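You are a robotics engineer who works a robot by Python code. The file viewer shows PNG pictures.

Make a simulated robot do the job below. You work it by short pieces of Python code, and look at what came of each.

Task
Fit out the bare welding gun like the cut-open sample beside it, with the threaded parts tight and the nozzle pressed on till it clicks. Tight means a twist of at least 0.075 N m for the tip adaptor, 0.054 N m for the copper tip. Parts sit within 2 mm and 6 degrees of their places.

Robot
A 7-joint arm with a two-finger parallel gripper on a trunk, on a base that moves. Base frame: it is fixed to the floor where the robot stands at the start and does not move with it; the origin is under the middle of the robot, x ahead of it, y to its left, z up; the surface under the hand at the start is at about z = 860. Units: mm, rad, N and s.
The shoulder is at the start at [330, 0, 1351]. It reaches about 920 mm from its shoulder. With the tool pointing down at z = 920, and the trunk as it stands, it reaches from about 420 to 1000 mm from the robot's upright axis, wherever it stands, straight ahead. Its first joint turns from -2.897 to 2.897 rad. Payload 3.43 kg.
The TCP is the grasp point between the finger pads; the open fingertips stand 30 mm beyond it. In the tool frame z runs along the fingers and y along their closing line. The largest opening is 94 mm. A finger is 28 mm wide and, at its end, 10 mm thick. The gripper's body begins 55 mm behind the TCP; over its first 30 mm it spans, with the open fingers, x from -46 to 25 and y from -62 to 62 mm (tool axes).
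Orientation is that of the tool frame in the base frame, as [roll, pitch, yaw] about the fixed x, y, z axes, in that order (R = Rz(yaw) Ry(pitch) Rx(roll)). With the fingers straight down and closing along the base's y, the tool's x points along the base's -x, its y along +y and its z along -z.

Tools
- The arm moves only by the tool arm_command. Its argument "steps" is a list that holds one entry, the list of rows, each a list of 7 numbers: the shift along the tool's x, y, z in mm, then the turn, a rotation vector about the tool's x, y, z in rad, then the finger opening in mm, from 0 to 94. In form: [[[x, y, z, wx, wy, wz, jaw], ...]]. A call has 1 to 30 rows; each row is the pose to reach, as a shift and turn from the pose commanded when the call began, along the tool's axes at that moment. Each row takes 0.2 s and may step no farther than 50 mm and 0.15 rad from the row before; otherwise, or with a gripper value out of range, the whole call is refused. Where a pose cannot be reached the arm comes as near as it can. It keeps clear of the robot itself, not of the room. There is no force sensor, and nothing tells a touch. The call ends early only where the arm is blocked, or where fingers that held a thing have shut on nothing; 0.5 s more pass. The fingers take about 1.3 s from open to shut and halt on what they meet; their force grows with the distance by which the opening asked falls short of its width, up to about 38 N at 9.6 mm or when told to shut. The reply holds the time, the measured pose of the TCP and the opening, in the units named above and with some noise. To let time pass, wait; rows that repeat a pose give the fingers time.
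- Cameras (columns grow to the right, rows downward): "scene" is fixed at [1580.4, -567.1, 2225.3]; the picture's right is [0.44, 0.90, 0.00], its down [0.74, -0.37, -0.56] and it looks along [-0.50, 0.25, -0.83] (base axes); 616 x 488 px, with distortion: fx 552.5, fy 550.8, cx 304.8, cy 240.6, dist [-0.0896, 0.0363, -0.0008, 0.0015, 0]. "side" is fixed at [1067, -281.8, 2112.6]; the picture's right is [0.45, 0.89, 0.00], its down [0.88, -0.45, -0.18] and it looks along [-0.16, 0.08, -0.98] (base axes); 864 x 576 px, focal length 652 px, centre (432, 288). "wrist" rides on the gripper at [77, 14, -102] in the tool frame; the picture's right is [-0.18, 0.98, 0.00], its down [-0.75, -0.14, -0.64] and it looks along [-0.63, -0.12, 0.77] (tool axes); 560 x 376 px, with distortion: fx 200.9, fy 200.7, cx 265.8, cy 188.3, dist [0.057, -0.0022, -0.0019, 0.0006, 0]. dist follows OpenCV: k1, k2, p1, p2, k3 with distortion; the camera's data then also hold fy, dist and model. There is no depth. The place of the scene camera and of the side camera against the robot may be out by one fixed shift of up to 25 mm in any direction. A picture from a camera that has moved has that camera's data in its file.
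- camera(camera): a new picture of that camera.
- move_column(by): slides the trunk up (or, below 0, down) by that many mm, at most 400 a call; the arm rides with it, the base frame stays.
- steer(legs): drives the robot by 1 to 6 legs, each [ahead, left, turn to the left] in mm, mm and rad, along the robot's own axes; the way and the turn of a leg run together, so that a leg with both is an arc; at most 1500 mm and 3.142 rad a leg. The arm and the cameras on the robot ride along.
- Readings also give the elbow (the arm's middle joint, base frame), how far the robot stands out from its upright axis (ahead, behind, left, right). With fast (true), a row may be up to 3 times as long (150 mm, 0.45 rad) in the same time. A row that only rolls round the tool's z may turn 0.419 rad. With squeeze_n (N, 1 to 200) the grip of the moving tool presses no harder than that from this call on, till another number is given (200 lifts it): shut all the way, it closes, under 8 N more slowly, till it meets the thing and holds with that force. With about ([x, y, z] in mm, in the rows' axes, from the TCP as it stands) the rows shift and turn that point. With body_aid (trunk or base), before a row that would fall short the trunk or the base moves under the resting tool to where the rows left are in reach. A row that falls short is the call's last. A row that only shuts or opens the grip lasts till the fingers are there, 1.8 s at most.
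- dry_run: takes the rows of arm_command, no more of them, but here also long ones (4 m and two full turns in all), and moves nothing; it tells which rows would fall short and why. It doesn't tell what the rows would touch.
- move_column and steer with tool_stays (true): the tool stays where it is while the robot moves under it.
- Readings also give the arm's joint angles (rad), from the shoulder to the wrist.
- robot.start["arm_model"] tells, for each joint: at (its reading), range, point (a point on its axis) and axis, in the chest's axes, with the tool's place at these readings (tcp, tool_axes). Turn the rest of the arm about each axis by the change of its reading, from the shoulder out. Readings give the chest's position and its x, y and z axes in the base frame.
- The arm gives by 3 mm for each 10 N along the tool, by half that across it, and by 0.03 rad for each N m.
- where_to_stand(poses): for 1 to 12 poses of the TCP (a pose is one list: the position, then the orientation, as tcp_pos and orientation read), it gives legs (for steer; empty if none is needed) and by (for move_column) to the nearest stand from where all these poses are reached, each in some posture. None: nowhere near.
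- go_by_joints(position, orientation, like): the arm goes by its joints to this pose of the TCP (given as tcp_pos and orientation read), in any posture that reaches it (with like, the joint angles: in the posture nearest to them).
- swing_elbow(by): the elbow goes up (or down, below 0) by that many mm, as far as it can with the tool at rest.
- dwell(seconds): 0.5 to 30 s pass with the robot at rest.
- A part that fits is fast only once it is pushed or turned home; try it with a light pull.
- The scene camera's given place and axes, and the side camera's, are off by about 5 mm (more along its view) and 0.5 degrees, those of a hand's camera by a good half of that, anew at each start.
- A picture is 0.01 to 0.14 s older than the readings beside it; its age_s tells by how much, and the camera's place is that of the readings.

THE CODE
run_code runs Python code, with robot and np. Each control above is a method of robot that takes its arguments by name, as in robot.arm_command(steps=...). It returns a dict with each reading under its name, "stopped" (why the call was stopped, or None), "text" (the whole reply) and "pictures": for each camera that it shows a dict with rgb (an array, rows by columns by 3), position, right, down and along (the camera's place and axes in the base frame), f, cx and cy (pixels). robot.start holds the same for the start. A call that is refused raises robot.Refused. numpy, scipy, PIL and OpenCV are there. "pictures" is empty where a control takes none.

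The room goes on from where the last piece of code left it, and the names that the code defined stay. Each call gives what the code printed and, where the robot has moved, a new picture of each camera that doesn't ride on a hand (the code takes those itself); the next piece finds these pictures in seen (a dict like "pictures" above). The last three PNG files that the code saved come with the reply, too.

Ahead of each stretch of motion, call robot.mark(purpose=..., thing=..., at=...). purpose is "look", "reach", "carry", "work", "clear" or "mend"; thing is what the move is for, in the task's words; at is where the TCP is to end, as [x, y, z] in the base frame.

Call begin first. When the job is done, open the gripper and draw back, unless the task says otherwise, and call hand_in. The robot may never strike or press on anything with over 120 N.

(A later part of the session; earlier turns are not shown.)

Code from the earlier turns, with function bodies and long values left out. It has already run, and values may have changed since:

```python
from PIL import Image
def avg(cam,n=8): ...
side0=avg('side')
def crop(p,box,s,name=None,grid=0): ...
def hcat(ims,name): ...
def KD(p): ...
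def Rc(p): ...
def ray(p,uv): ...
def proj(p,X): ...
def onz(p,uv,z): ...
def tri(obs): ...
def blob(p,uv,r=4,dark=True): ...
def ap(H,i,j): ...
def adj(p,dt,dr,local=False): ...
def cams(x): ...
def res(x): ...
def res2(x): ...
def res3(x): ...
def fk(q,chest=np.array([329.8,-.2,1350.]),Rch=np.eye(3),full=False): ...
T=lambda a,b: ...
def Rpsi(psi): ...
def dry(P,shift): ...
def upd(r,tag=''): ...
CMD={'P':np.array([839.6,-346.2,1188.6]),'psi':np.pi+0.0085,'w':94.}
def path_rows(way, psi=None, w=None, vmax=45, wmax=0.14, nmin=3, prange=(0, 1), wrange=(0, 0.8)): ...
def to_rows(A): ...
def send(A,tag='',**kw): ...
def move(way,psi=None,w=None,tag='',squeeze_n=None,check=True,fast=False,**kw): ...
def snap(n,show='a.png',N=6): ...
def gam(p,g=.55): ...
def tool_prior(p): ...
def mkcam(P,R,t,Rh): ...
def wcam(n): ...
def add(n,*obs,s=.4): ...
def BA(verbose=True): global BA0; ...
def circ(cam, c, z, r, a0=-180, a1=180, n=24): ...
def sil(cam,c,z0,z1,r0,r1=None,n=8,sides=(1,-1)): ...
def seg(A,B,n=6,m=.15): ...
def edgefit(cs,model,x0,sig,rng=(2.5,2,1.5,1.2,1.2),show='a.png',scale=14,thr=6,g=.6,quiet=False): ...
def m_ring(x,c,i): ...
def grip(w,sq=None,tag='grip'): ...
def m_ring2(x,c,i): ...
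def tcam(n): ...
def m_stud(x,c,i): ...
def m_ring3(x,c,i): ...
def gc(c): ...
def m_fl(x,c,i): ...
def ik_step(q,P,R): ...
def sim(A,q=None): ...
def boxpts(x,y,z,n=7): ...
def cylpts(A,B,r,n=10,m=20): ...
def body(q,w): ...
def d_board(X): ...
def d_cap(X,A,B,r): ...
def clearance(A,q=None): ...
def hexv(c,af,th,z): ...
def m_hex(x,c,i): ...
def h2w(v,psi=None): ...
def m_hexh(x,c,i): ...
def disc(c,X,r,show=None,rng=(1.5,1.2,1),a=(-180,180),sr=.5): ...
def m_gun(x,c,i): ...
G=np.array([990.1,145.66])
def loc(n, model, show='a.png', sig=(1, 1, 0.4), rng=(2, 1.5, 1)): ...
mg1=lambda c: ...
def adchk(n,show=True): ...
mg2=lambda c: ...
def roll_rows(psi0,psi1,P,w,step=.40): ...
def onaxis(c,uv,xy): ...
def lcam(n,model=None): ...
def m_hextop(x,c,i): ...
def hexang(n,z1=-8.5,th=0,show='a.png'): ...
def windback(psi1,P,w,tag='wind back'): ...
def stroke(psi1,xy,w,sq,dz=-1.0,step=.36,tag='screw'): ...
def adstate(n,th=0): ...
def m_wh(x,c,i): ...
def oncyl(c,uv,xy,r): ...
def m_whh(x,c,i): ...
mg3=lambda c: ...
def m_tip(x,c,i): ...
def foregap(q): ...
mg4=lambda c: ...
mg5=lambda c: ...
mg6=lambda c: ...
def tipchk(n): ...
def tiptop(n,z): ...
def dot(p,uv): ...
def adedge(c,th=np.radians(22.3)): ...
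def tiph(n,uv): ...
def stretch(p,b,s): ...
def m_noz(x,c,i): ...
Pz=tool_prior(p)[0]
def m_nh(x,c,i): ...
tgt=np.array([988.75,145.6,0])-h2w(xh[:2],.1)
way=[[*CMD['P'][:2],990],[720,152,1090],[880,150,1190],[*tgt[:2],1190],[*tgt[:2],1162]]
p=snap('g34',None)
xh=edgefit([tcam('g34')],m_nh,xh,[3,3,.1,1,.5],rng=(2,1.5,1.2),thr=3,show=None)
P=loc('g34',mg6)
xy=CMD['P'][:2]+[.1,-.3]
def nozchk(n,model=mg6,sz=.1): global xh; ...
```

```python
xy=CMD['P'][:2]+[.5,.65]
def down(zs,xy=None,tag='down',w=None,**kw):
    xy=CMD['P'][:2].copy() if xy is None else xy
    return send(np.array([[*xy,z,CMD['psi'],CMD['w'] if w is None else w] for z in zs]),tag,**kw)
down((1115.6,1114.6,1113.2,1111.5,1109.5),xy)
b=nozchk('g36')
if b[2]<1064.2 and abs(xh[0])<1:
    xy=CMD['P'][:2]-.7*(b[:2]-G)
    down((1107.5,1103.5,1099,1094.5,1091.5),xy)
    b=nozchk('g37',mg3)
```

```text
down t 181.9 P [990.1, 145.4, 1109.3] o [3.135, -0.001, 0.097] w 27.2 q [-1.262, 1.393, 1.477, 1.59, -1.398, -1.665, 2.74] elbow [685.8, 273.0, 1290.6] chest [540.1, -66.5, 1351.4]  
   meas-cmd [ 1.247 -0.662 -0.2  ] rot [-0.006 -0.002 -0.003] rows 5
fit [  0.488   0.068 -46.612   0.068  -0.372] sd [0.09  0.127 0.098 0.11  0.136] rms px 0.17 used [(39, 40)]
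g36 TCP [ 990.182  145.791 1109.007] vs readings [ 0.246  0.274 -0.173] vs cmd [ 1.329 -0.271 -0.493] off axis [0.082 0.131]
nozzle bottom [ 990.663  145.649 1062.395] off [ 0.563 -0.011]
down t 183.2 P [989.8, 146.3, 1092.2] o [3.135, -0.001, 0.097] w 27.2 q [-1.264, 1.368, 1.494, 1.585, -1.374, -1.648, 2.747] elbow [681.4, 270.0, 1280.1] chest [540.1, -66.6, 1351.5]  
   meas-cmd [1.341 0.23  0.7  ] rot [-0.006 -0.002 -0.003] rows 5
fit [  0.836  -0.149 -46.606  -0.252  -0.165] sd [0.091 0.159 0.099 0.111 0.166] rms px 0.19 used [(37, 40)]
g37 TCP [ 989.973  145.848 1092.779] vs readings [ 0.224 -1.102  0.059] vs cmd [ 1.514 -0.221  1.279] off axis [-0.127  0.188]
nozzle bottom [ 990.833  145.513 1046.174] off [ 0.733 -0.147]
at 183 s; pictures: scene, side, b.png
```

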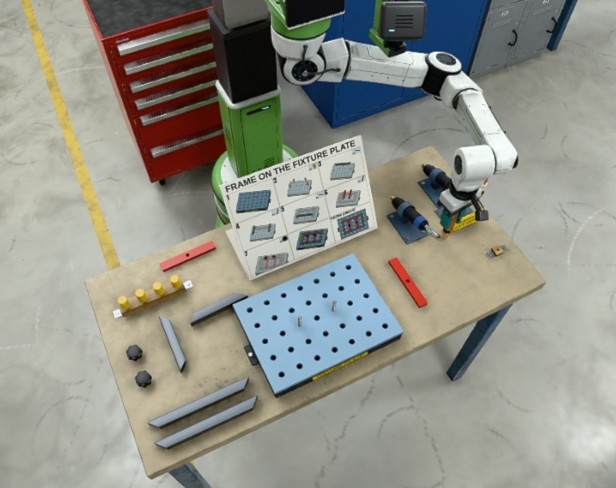

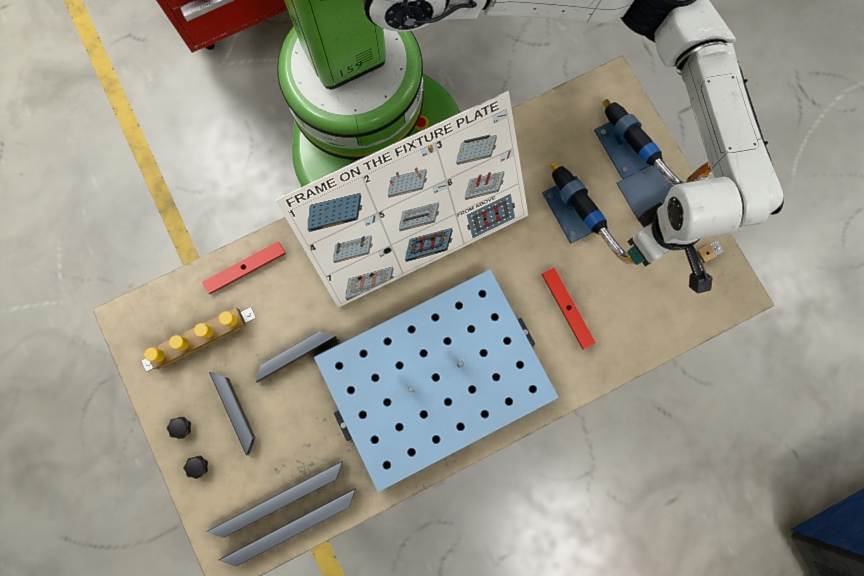

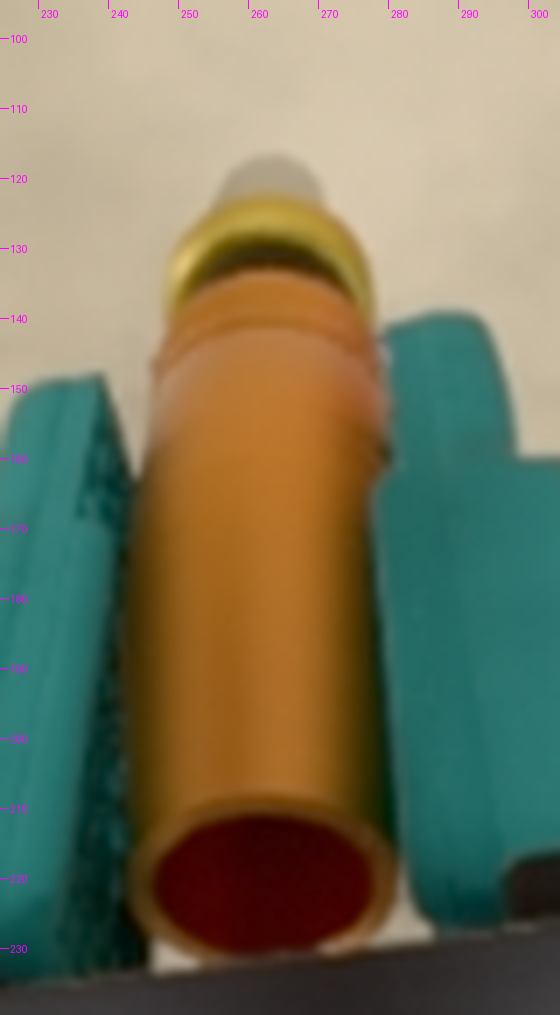

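```python
robot.mark(purpose='work',thing='nozzle',at=[990,145.6,1076])
xy=CMD['P'][:2]+[-.3,.1]
down((1090.5,1089,1087.3,1085.5,1083.7),xy,w=17,squeeze_n=20)
b=nozchk('g38',mg3)
```

```text
down t 184.5 P [989.7, 145.6, 1084.7] o [-3.14, -0.003, 0.098] w 27.2 q [-1.267, 1.358, 1.503, 1.59, -1.356, -1.637, 2.744] elbow [682.7, 270.3, 1276.5] chest [540.0, -66.5, 1351.5]  
   meas-cmd [ 1.541 -0.57   1.   ] rot [ 0.002 -0.003 -0.002] rows 5
fit [  0.854   0.327 -46.606  -0.282  -0.622] sd [0.12  0.183 0.098 0.135 0.19 ] rms px 0.21 used [(38, 40)]
g38 TCP [ 989.261  145.444 1085.192] vs readings [-0.322 -0.379  0.066] vs cmd [ 1.102 -0.726  1.492] off axis [-0.839 -0.216]
nozzle bottom [ 990.173  145.92  1038.588] off [0.073 0.26 ]
at 185 s; pictures: scene, side, b.png
```

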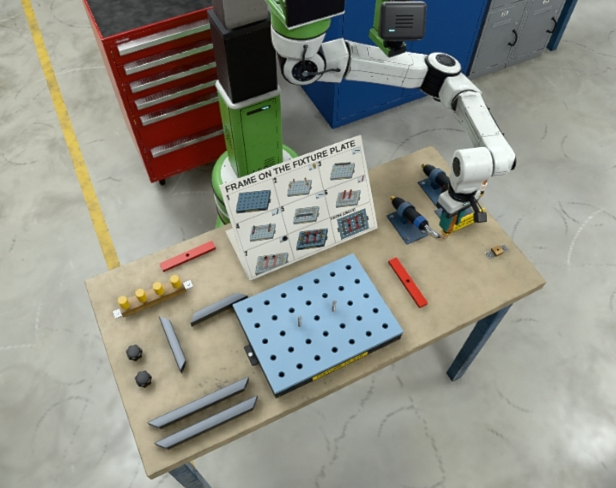

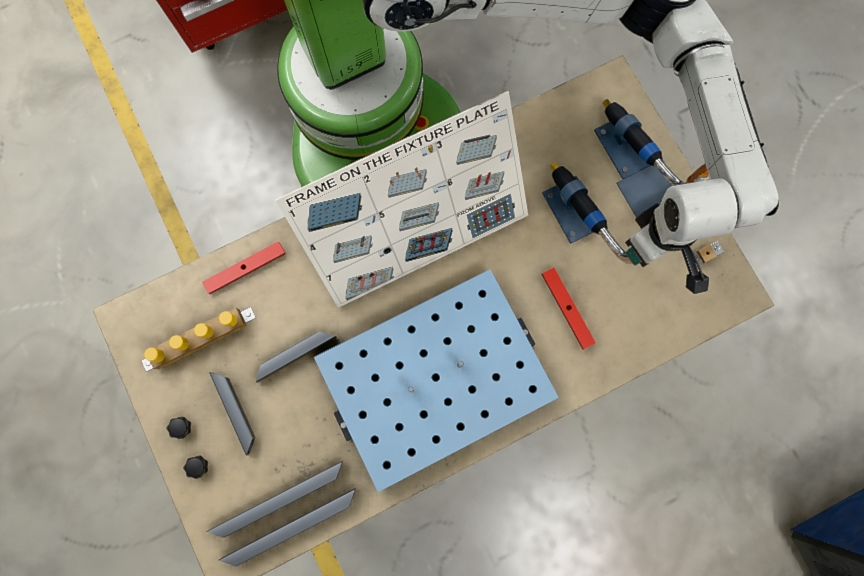

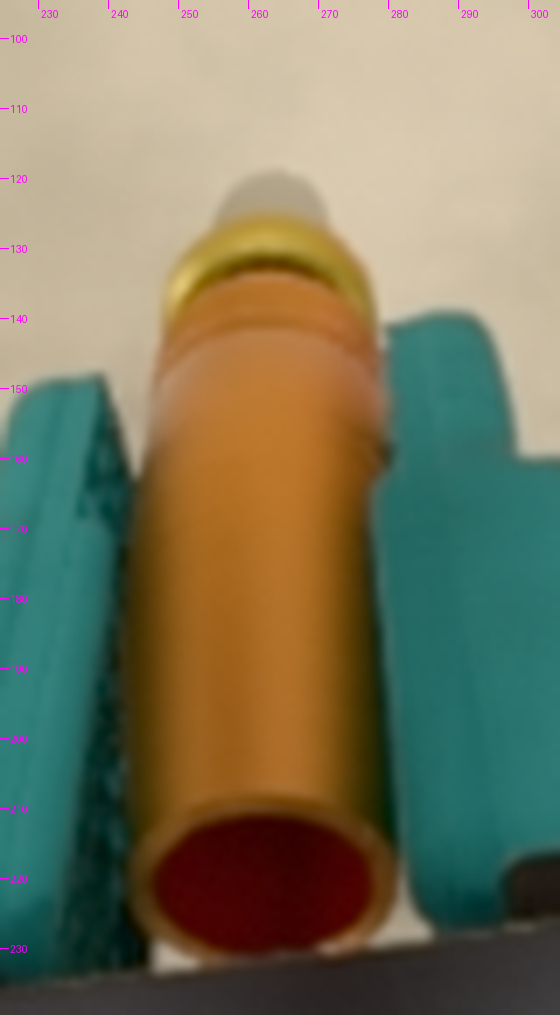

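```python
xy=CMD['P'][:2]+[.2,0]
down((1082.5,1080.8,1079,1077.2,1075.4,1073.6,1072,1070.8,1070),xy,w=17,squeeze_n=30,tag='press')
b=nozchk('g39',mg3,sz=1)
```

```text
press t 186.5 P [989.9, 144.3, 1077.0] o [-3.138, -0.001, 0.098] w 27.3 q [-1.265, 1.346, 1.511, 1.583, -1.344, -1.63, 2.747] elbow [681.7, 268.4, 1270.0] chest [539.7, -66.5, 1351.7]  
   meas-cmd [ 1.541 -1.87   7.   ] rot [ 0.004 -0.001 -0.002] rows 9
fit [  0.281  -0.151 -46.842   0.055  -0.082] sd [0.239 0.195 0.494 0.287 0.197] rms px 0.08 used [(33, 40)]
g39 TCP [ 989.639  145.448 1077.11 ] vs readings [-0.09   0.027  0.039] vs cmd [ 1.28  -0.722  7.11 ] off axis [-0.461 -0.212]
nozzle bottom [ 989.982  145.475 1030.268] off [-0.118 -0.185]
at 187 s; pictures: scene, side, b.png
```

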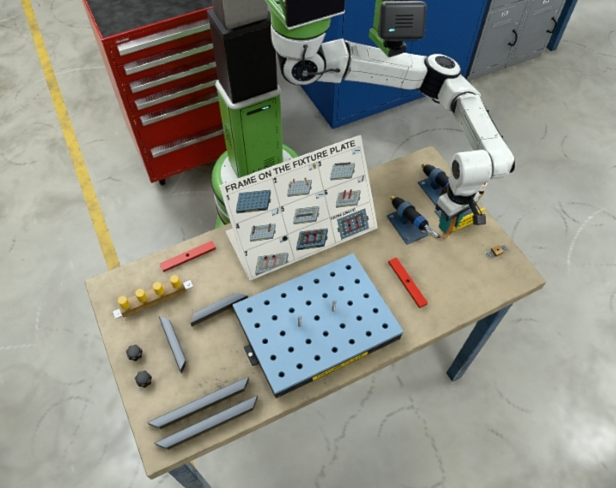

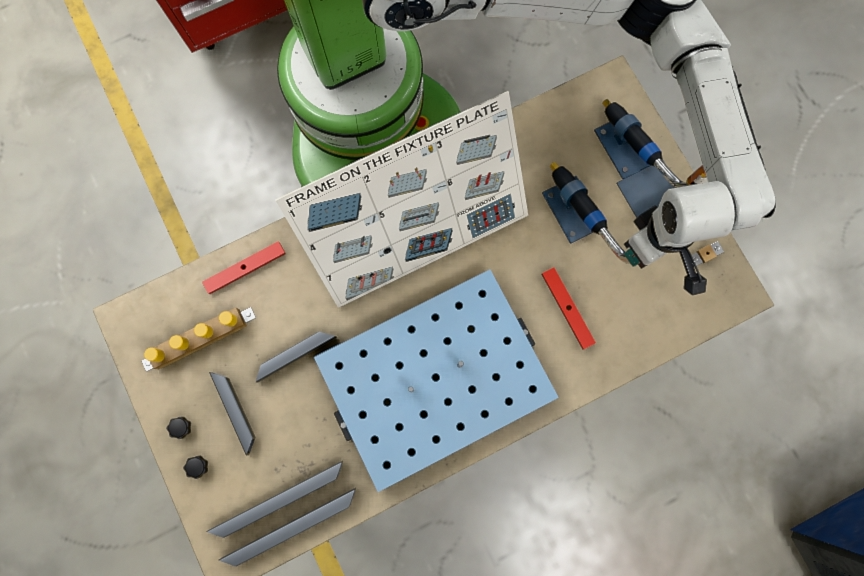

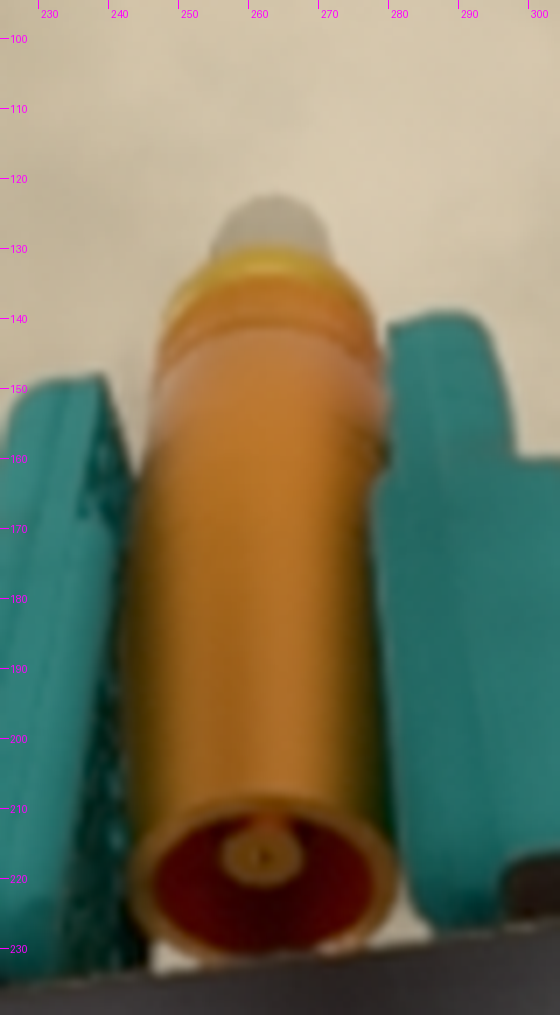

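```python
def recess(n,uv):
    c=tcam(n);x=edgefit([c],lambda x,c,i:circ(c,x,x[2],x[3],-75,130,30),[.4,-.2,30.4,8.25],[2,2,.3,.2],rng=(2.5,2,1.5,1),thr=3,show=None,quiet=True)
    u=dot(c,uv);t=onaxis(c,u,x[:2]);print(n,'mouth',x,'tip dot',u,t,'recess',x[2]-t[2])
recess('g39',(262.2,216.7))
for n,uv,a in(('g10',(68.3,281.3),(110,250)),('g4',(515.1,160.3),(-160,-10))):
    c=wcam(n);u=dot(c,uv);t=onz(c,u,1103.4);print(u,t)
    x=edgefit([c],lambda x,c,i:np.r_[circ(c,t,x[0],x[1],*a,16),circ(c,t,x[0],x[2],*a,16)],[1106.3,8.2,10],[2,.15,.3],rng=(1.2,1,1),show='a.png' if n=='g4' else 'b.png');print(n,'sample recess',x[0]-1103.4)
```

```text
g39 mouth [ 0.516 -0.26  30.386  8.21 ] tip dot [262.5 217. ] [ 0.489 -0.391 27.275] recess 3.111143674174702
[ 69.8 279.8] [ 921.563  304.194 1103.4  ]
fit [1107.588    8.24     8.351] sd [0.076 0.143 0.219] rms px 0.29 used [(29, 32)]
g10 sample recess 4.1879021261704565
[515.25 160.6 ] [ 919.89   307.204 1103.4  ]
fit [1106.028    8.255   10.355] sd [0.044 0.046 0.049] rms px 0.2 used [(31, 32)]
g4 sample recess 2.627782714195064
at 187 s; pictures: b.png, a.png
```

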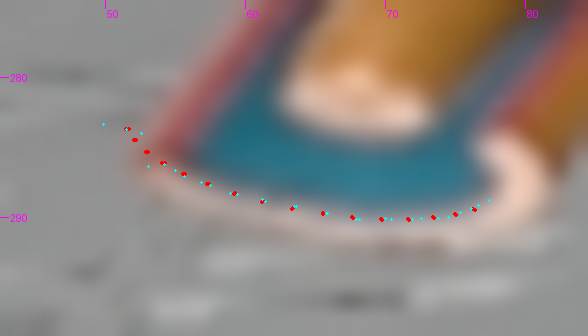

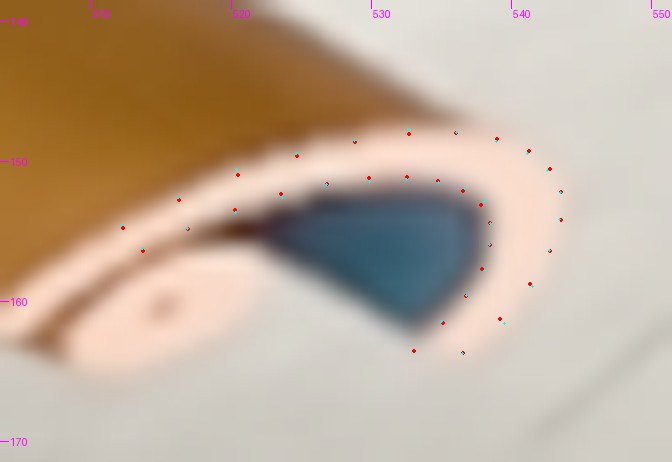

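```python
down((1069,1067.8,1066.7,1066),tag='press home')
b=nozchk('g40',mg3,sz=1);recess('g40',(262.4,217.2))
```

```text
press home t 187.4 P [990.0, 144.4, 1076.8] o [3.14, 0.0, 0.101] w 27.4 q [-1.264, 1.344, 1.511, 1.578, -1.344, -1.63, 2.749] elbow [684.3, 266.5, 1268.1] chest [541.1, -67.4, 1351.7]  
   meas-cmd [ 1.641 -1.77  10.8  ] rot [-0.002 -0.     0.001] rows 4
fit [  0.341  -0.517 -46.652   0.225   0.221] sd [0.232 0.182 0.475 0.278 0.183] rms px 0.18 used [(37, 40)]
g40 TCP [ 989.749  145.641 1076.983] vs readings [-0.663  0.61   0.18 ] vs cmd [ 1.39  -0.529 10.983] off axis [-0.351 -0.019]
nozzle bottom [ 990.129  145.087 1030.332] off [ 0.029 -0.573]
g40 mouth [ 0.54  -0.282 30.389  8.225] tip dot [262.55 217.4 ] [ 0.51  -0.425 27.583] recess 2.806447853803096
at 187 s; pictures: scene, side, b.png
```

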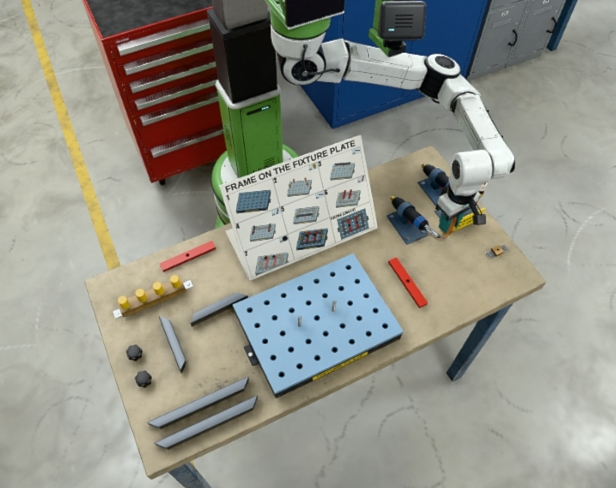

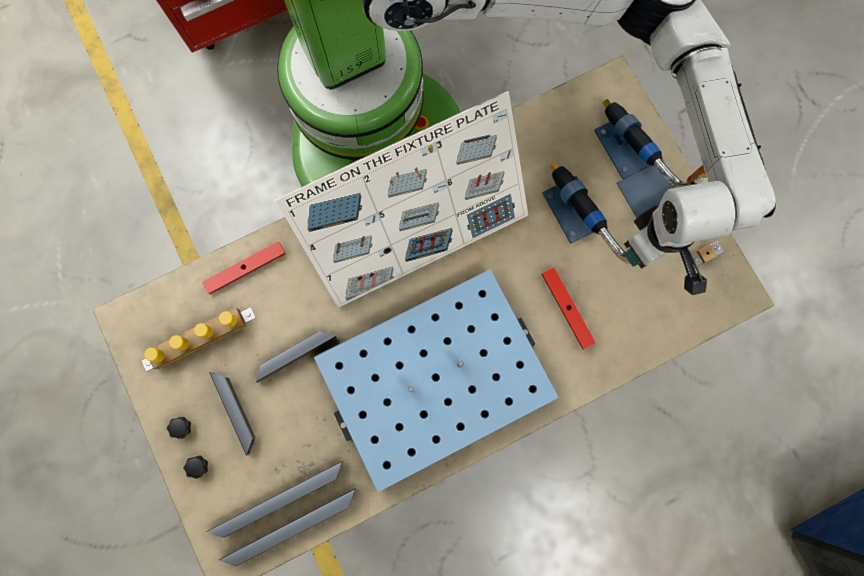

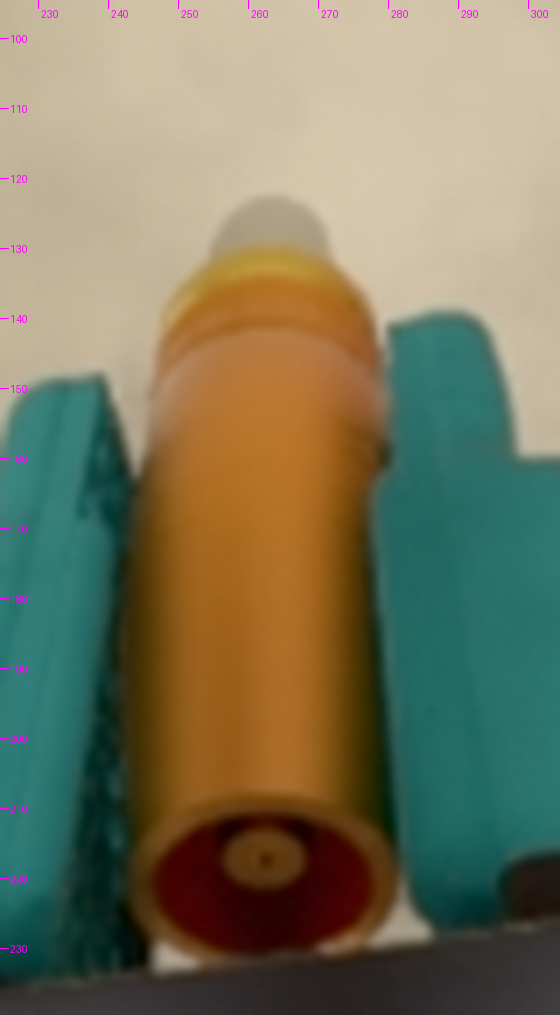

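```python
down((1069,1073,1076,1077.6,1078.6,1079),tag='light pull')
b=nozchk('g41',mg3,sz=1);recess('g41',(262.4,216.5))
```

```text
light pull t 188.7 P [990.1, 144.4, 1076.8] o [3.14, 0.001, 0.101] w 27.3 q [-1.264, 1.361, 1.524, 1.581, -1.361, -1.62, 2.744] elbow [682.8, 267.8, 1272.2] chest [541.2, -66.2, 1349.5]  
   meas-cmd [ 1.741 -1.77  -2.2  ] rot [-0.002  0.001  0.001] rows 6
fit [  0.181  -0.455 -46.616   0.421   0.167] sd [0.234 0.184 0.475 0.278 0.184] rms px 0.19 used [(36, 40)]
g41 TCP [ 989.777  145.672 1076.805] vs readings [-0.758  0.707 -0.009] vs cmd [ 1.418 -0.498 -2.195] off axis [-0.323  0.012]
nozzle bottom [ 989.922  145.189 1030.19 ] off [-0.178 -0.471]
g41 mouth [ 0.525 -0.26  30.393  8.238] tip dot [262.1 217.5] [ 0.54  -0.188 27.64 ] recess 2.753803188450245
at 189 s; pictures: scene, side, b.png
```

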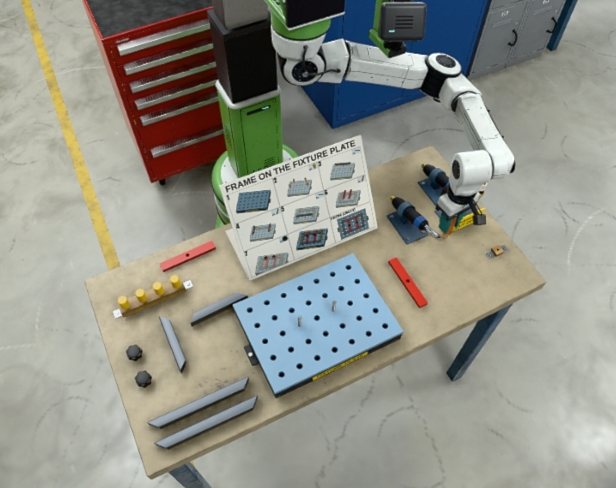

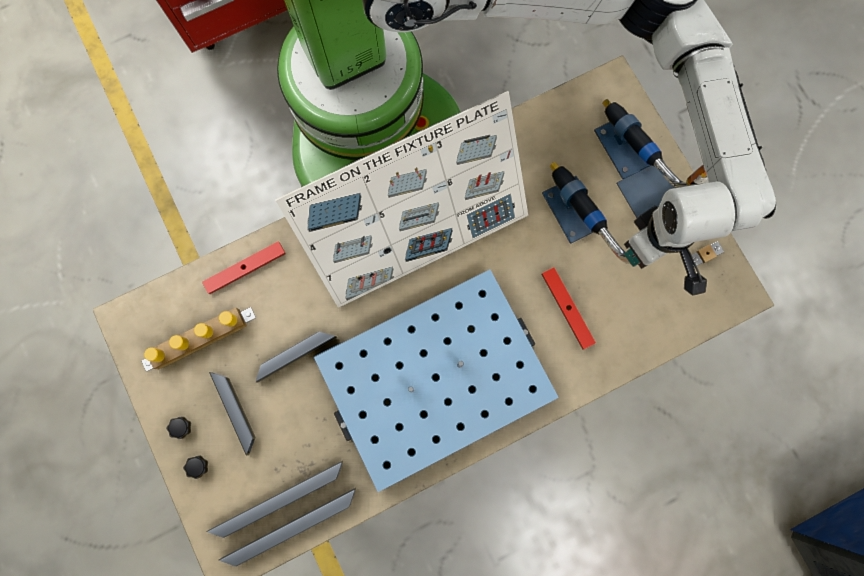

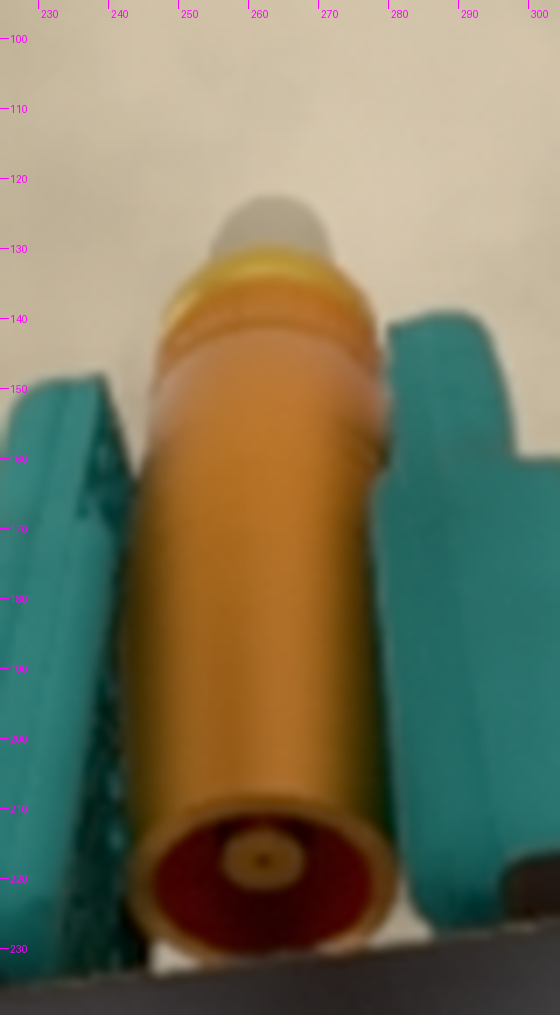

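```python
robot.mark(purpose='clear',thing='nozzle',at=[960,110,1215])
A0=np.array([[*CMD['P'][:2],1076.6,CMD['psi'],CMD['w']],[*CMD['P'][:2],1076.6,CMD['psi'],60]])
sv=dict(CMD);CMD.update(P=A0[-1,:3].copy(),w=60.)
A=path_rows([[*CMD['P'][:2],1150],[*CMD['P'][:2],1185],[960,110,1215]],vmax=35);CMD.update(sv)
send(np.r_[A0,A],'draw back')
p=snap('end','a.png',10)
sdE=avg('side',8);scE=avg('scene',8)
hcat([crop(scE,(430,160,500,245),11,grid=10),crop(sdE,(615,150,730,275),7,grid=10)],'b.png')
d=np.abs(sdE['f32']/sdE['f32'][300:,:].mean()-side0['f32']/side0['f32'][300:,:].mean()).mean(2);Image.fromarray(np.clip(d*500,0,255).astype(np.uint8)).save('c.png')
```

```text
draw back t 191.6 P [960.5, 111.2, 1216.6] o [3.142, 0.0, 0.101] w 60.3 q [-1.223, 1.414, 1.215, 1.731, -1.463, -1.946, 2.592] elbow [693.7, 270.2, 1306.1] chest [540.1, -66.9, 1351.1]  
   meas-cmd [0.5 1.2 1.6] rot [0.    0.    0.001] rows 9
at 192 s; pictures: scene, side, a.png, b.png, c.png
```

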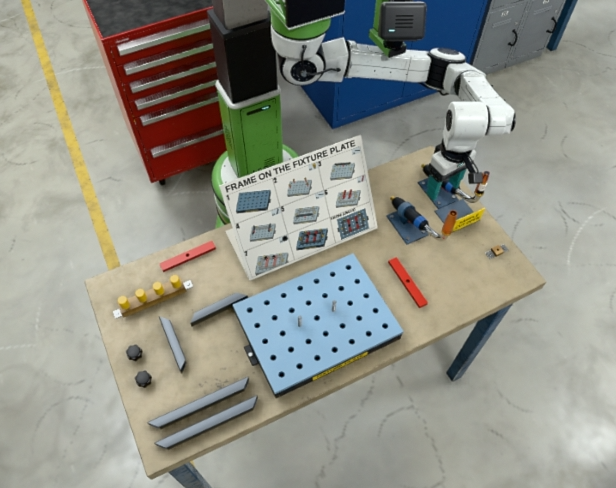

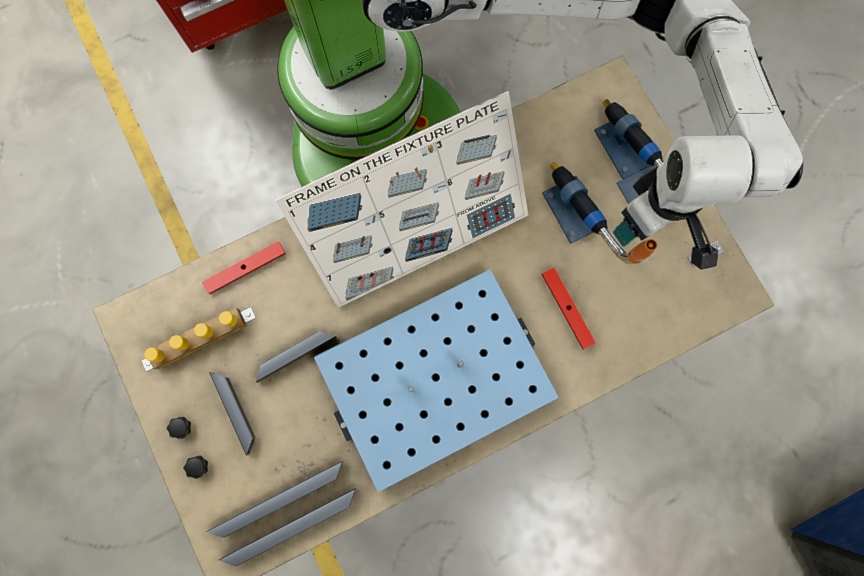

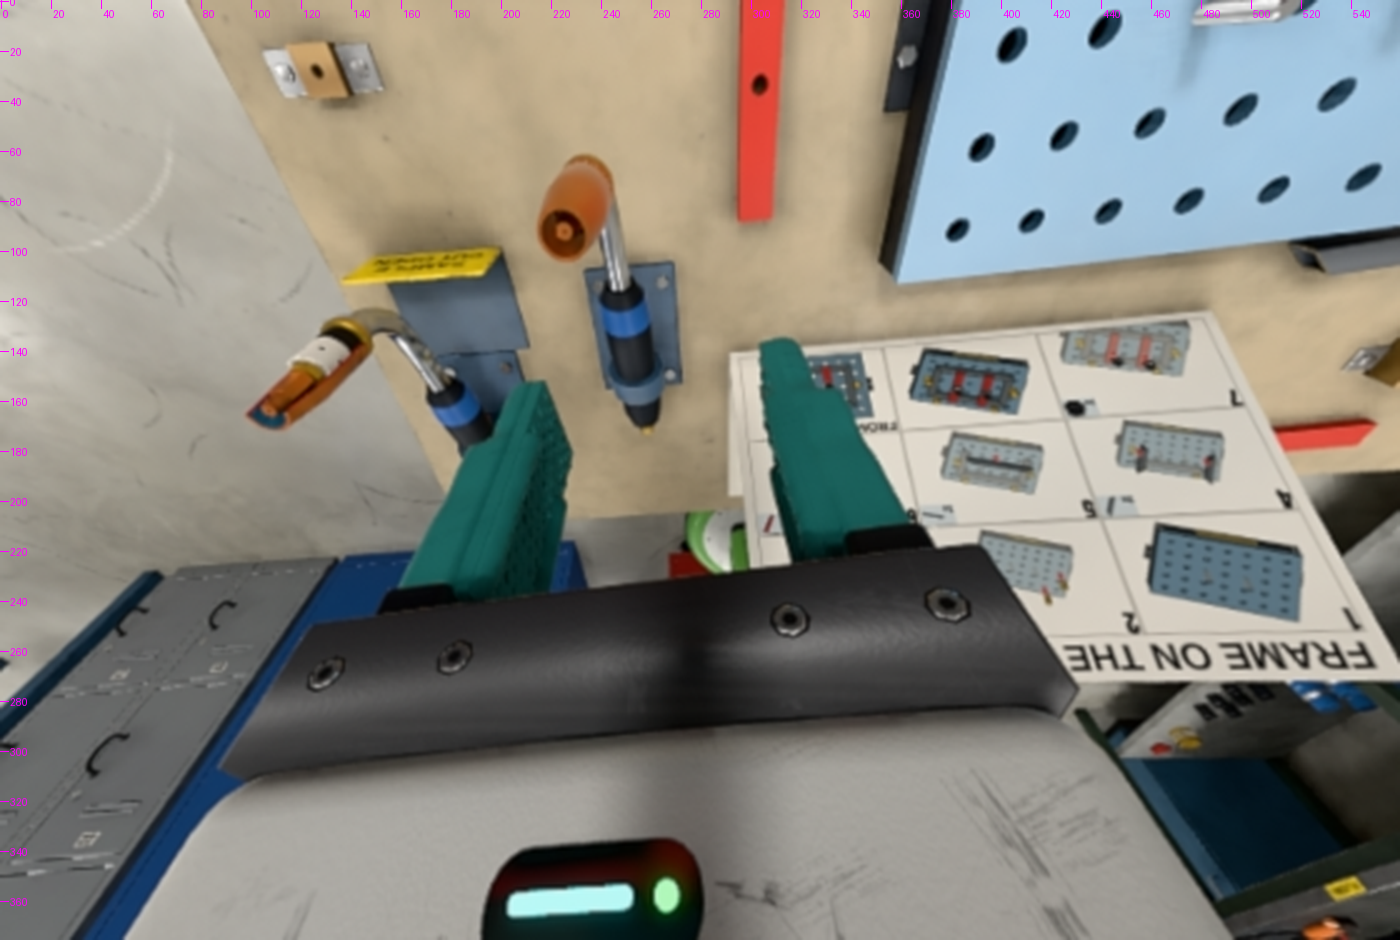

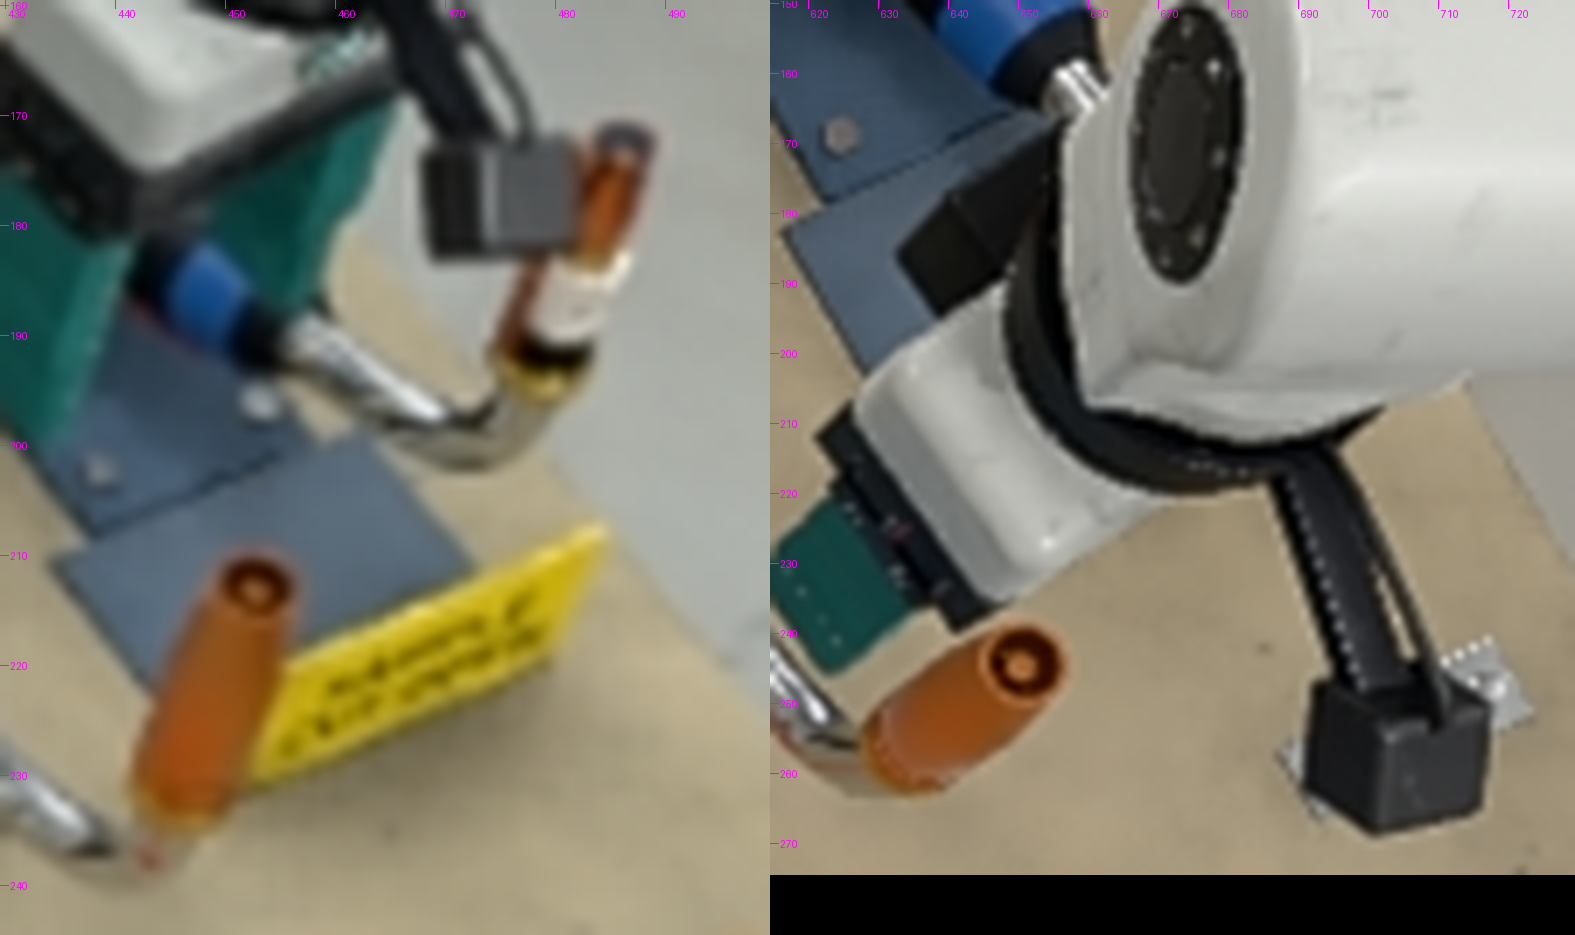

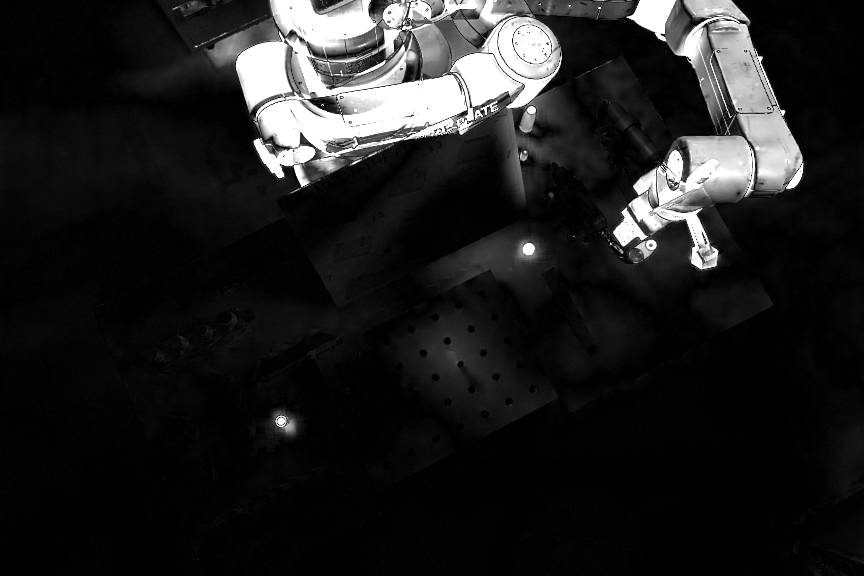

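Request:
hand_in()

```text
Handed in.
```

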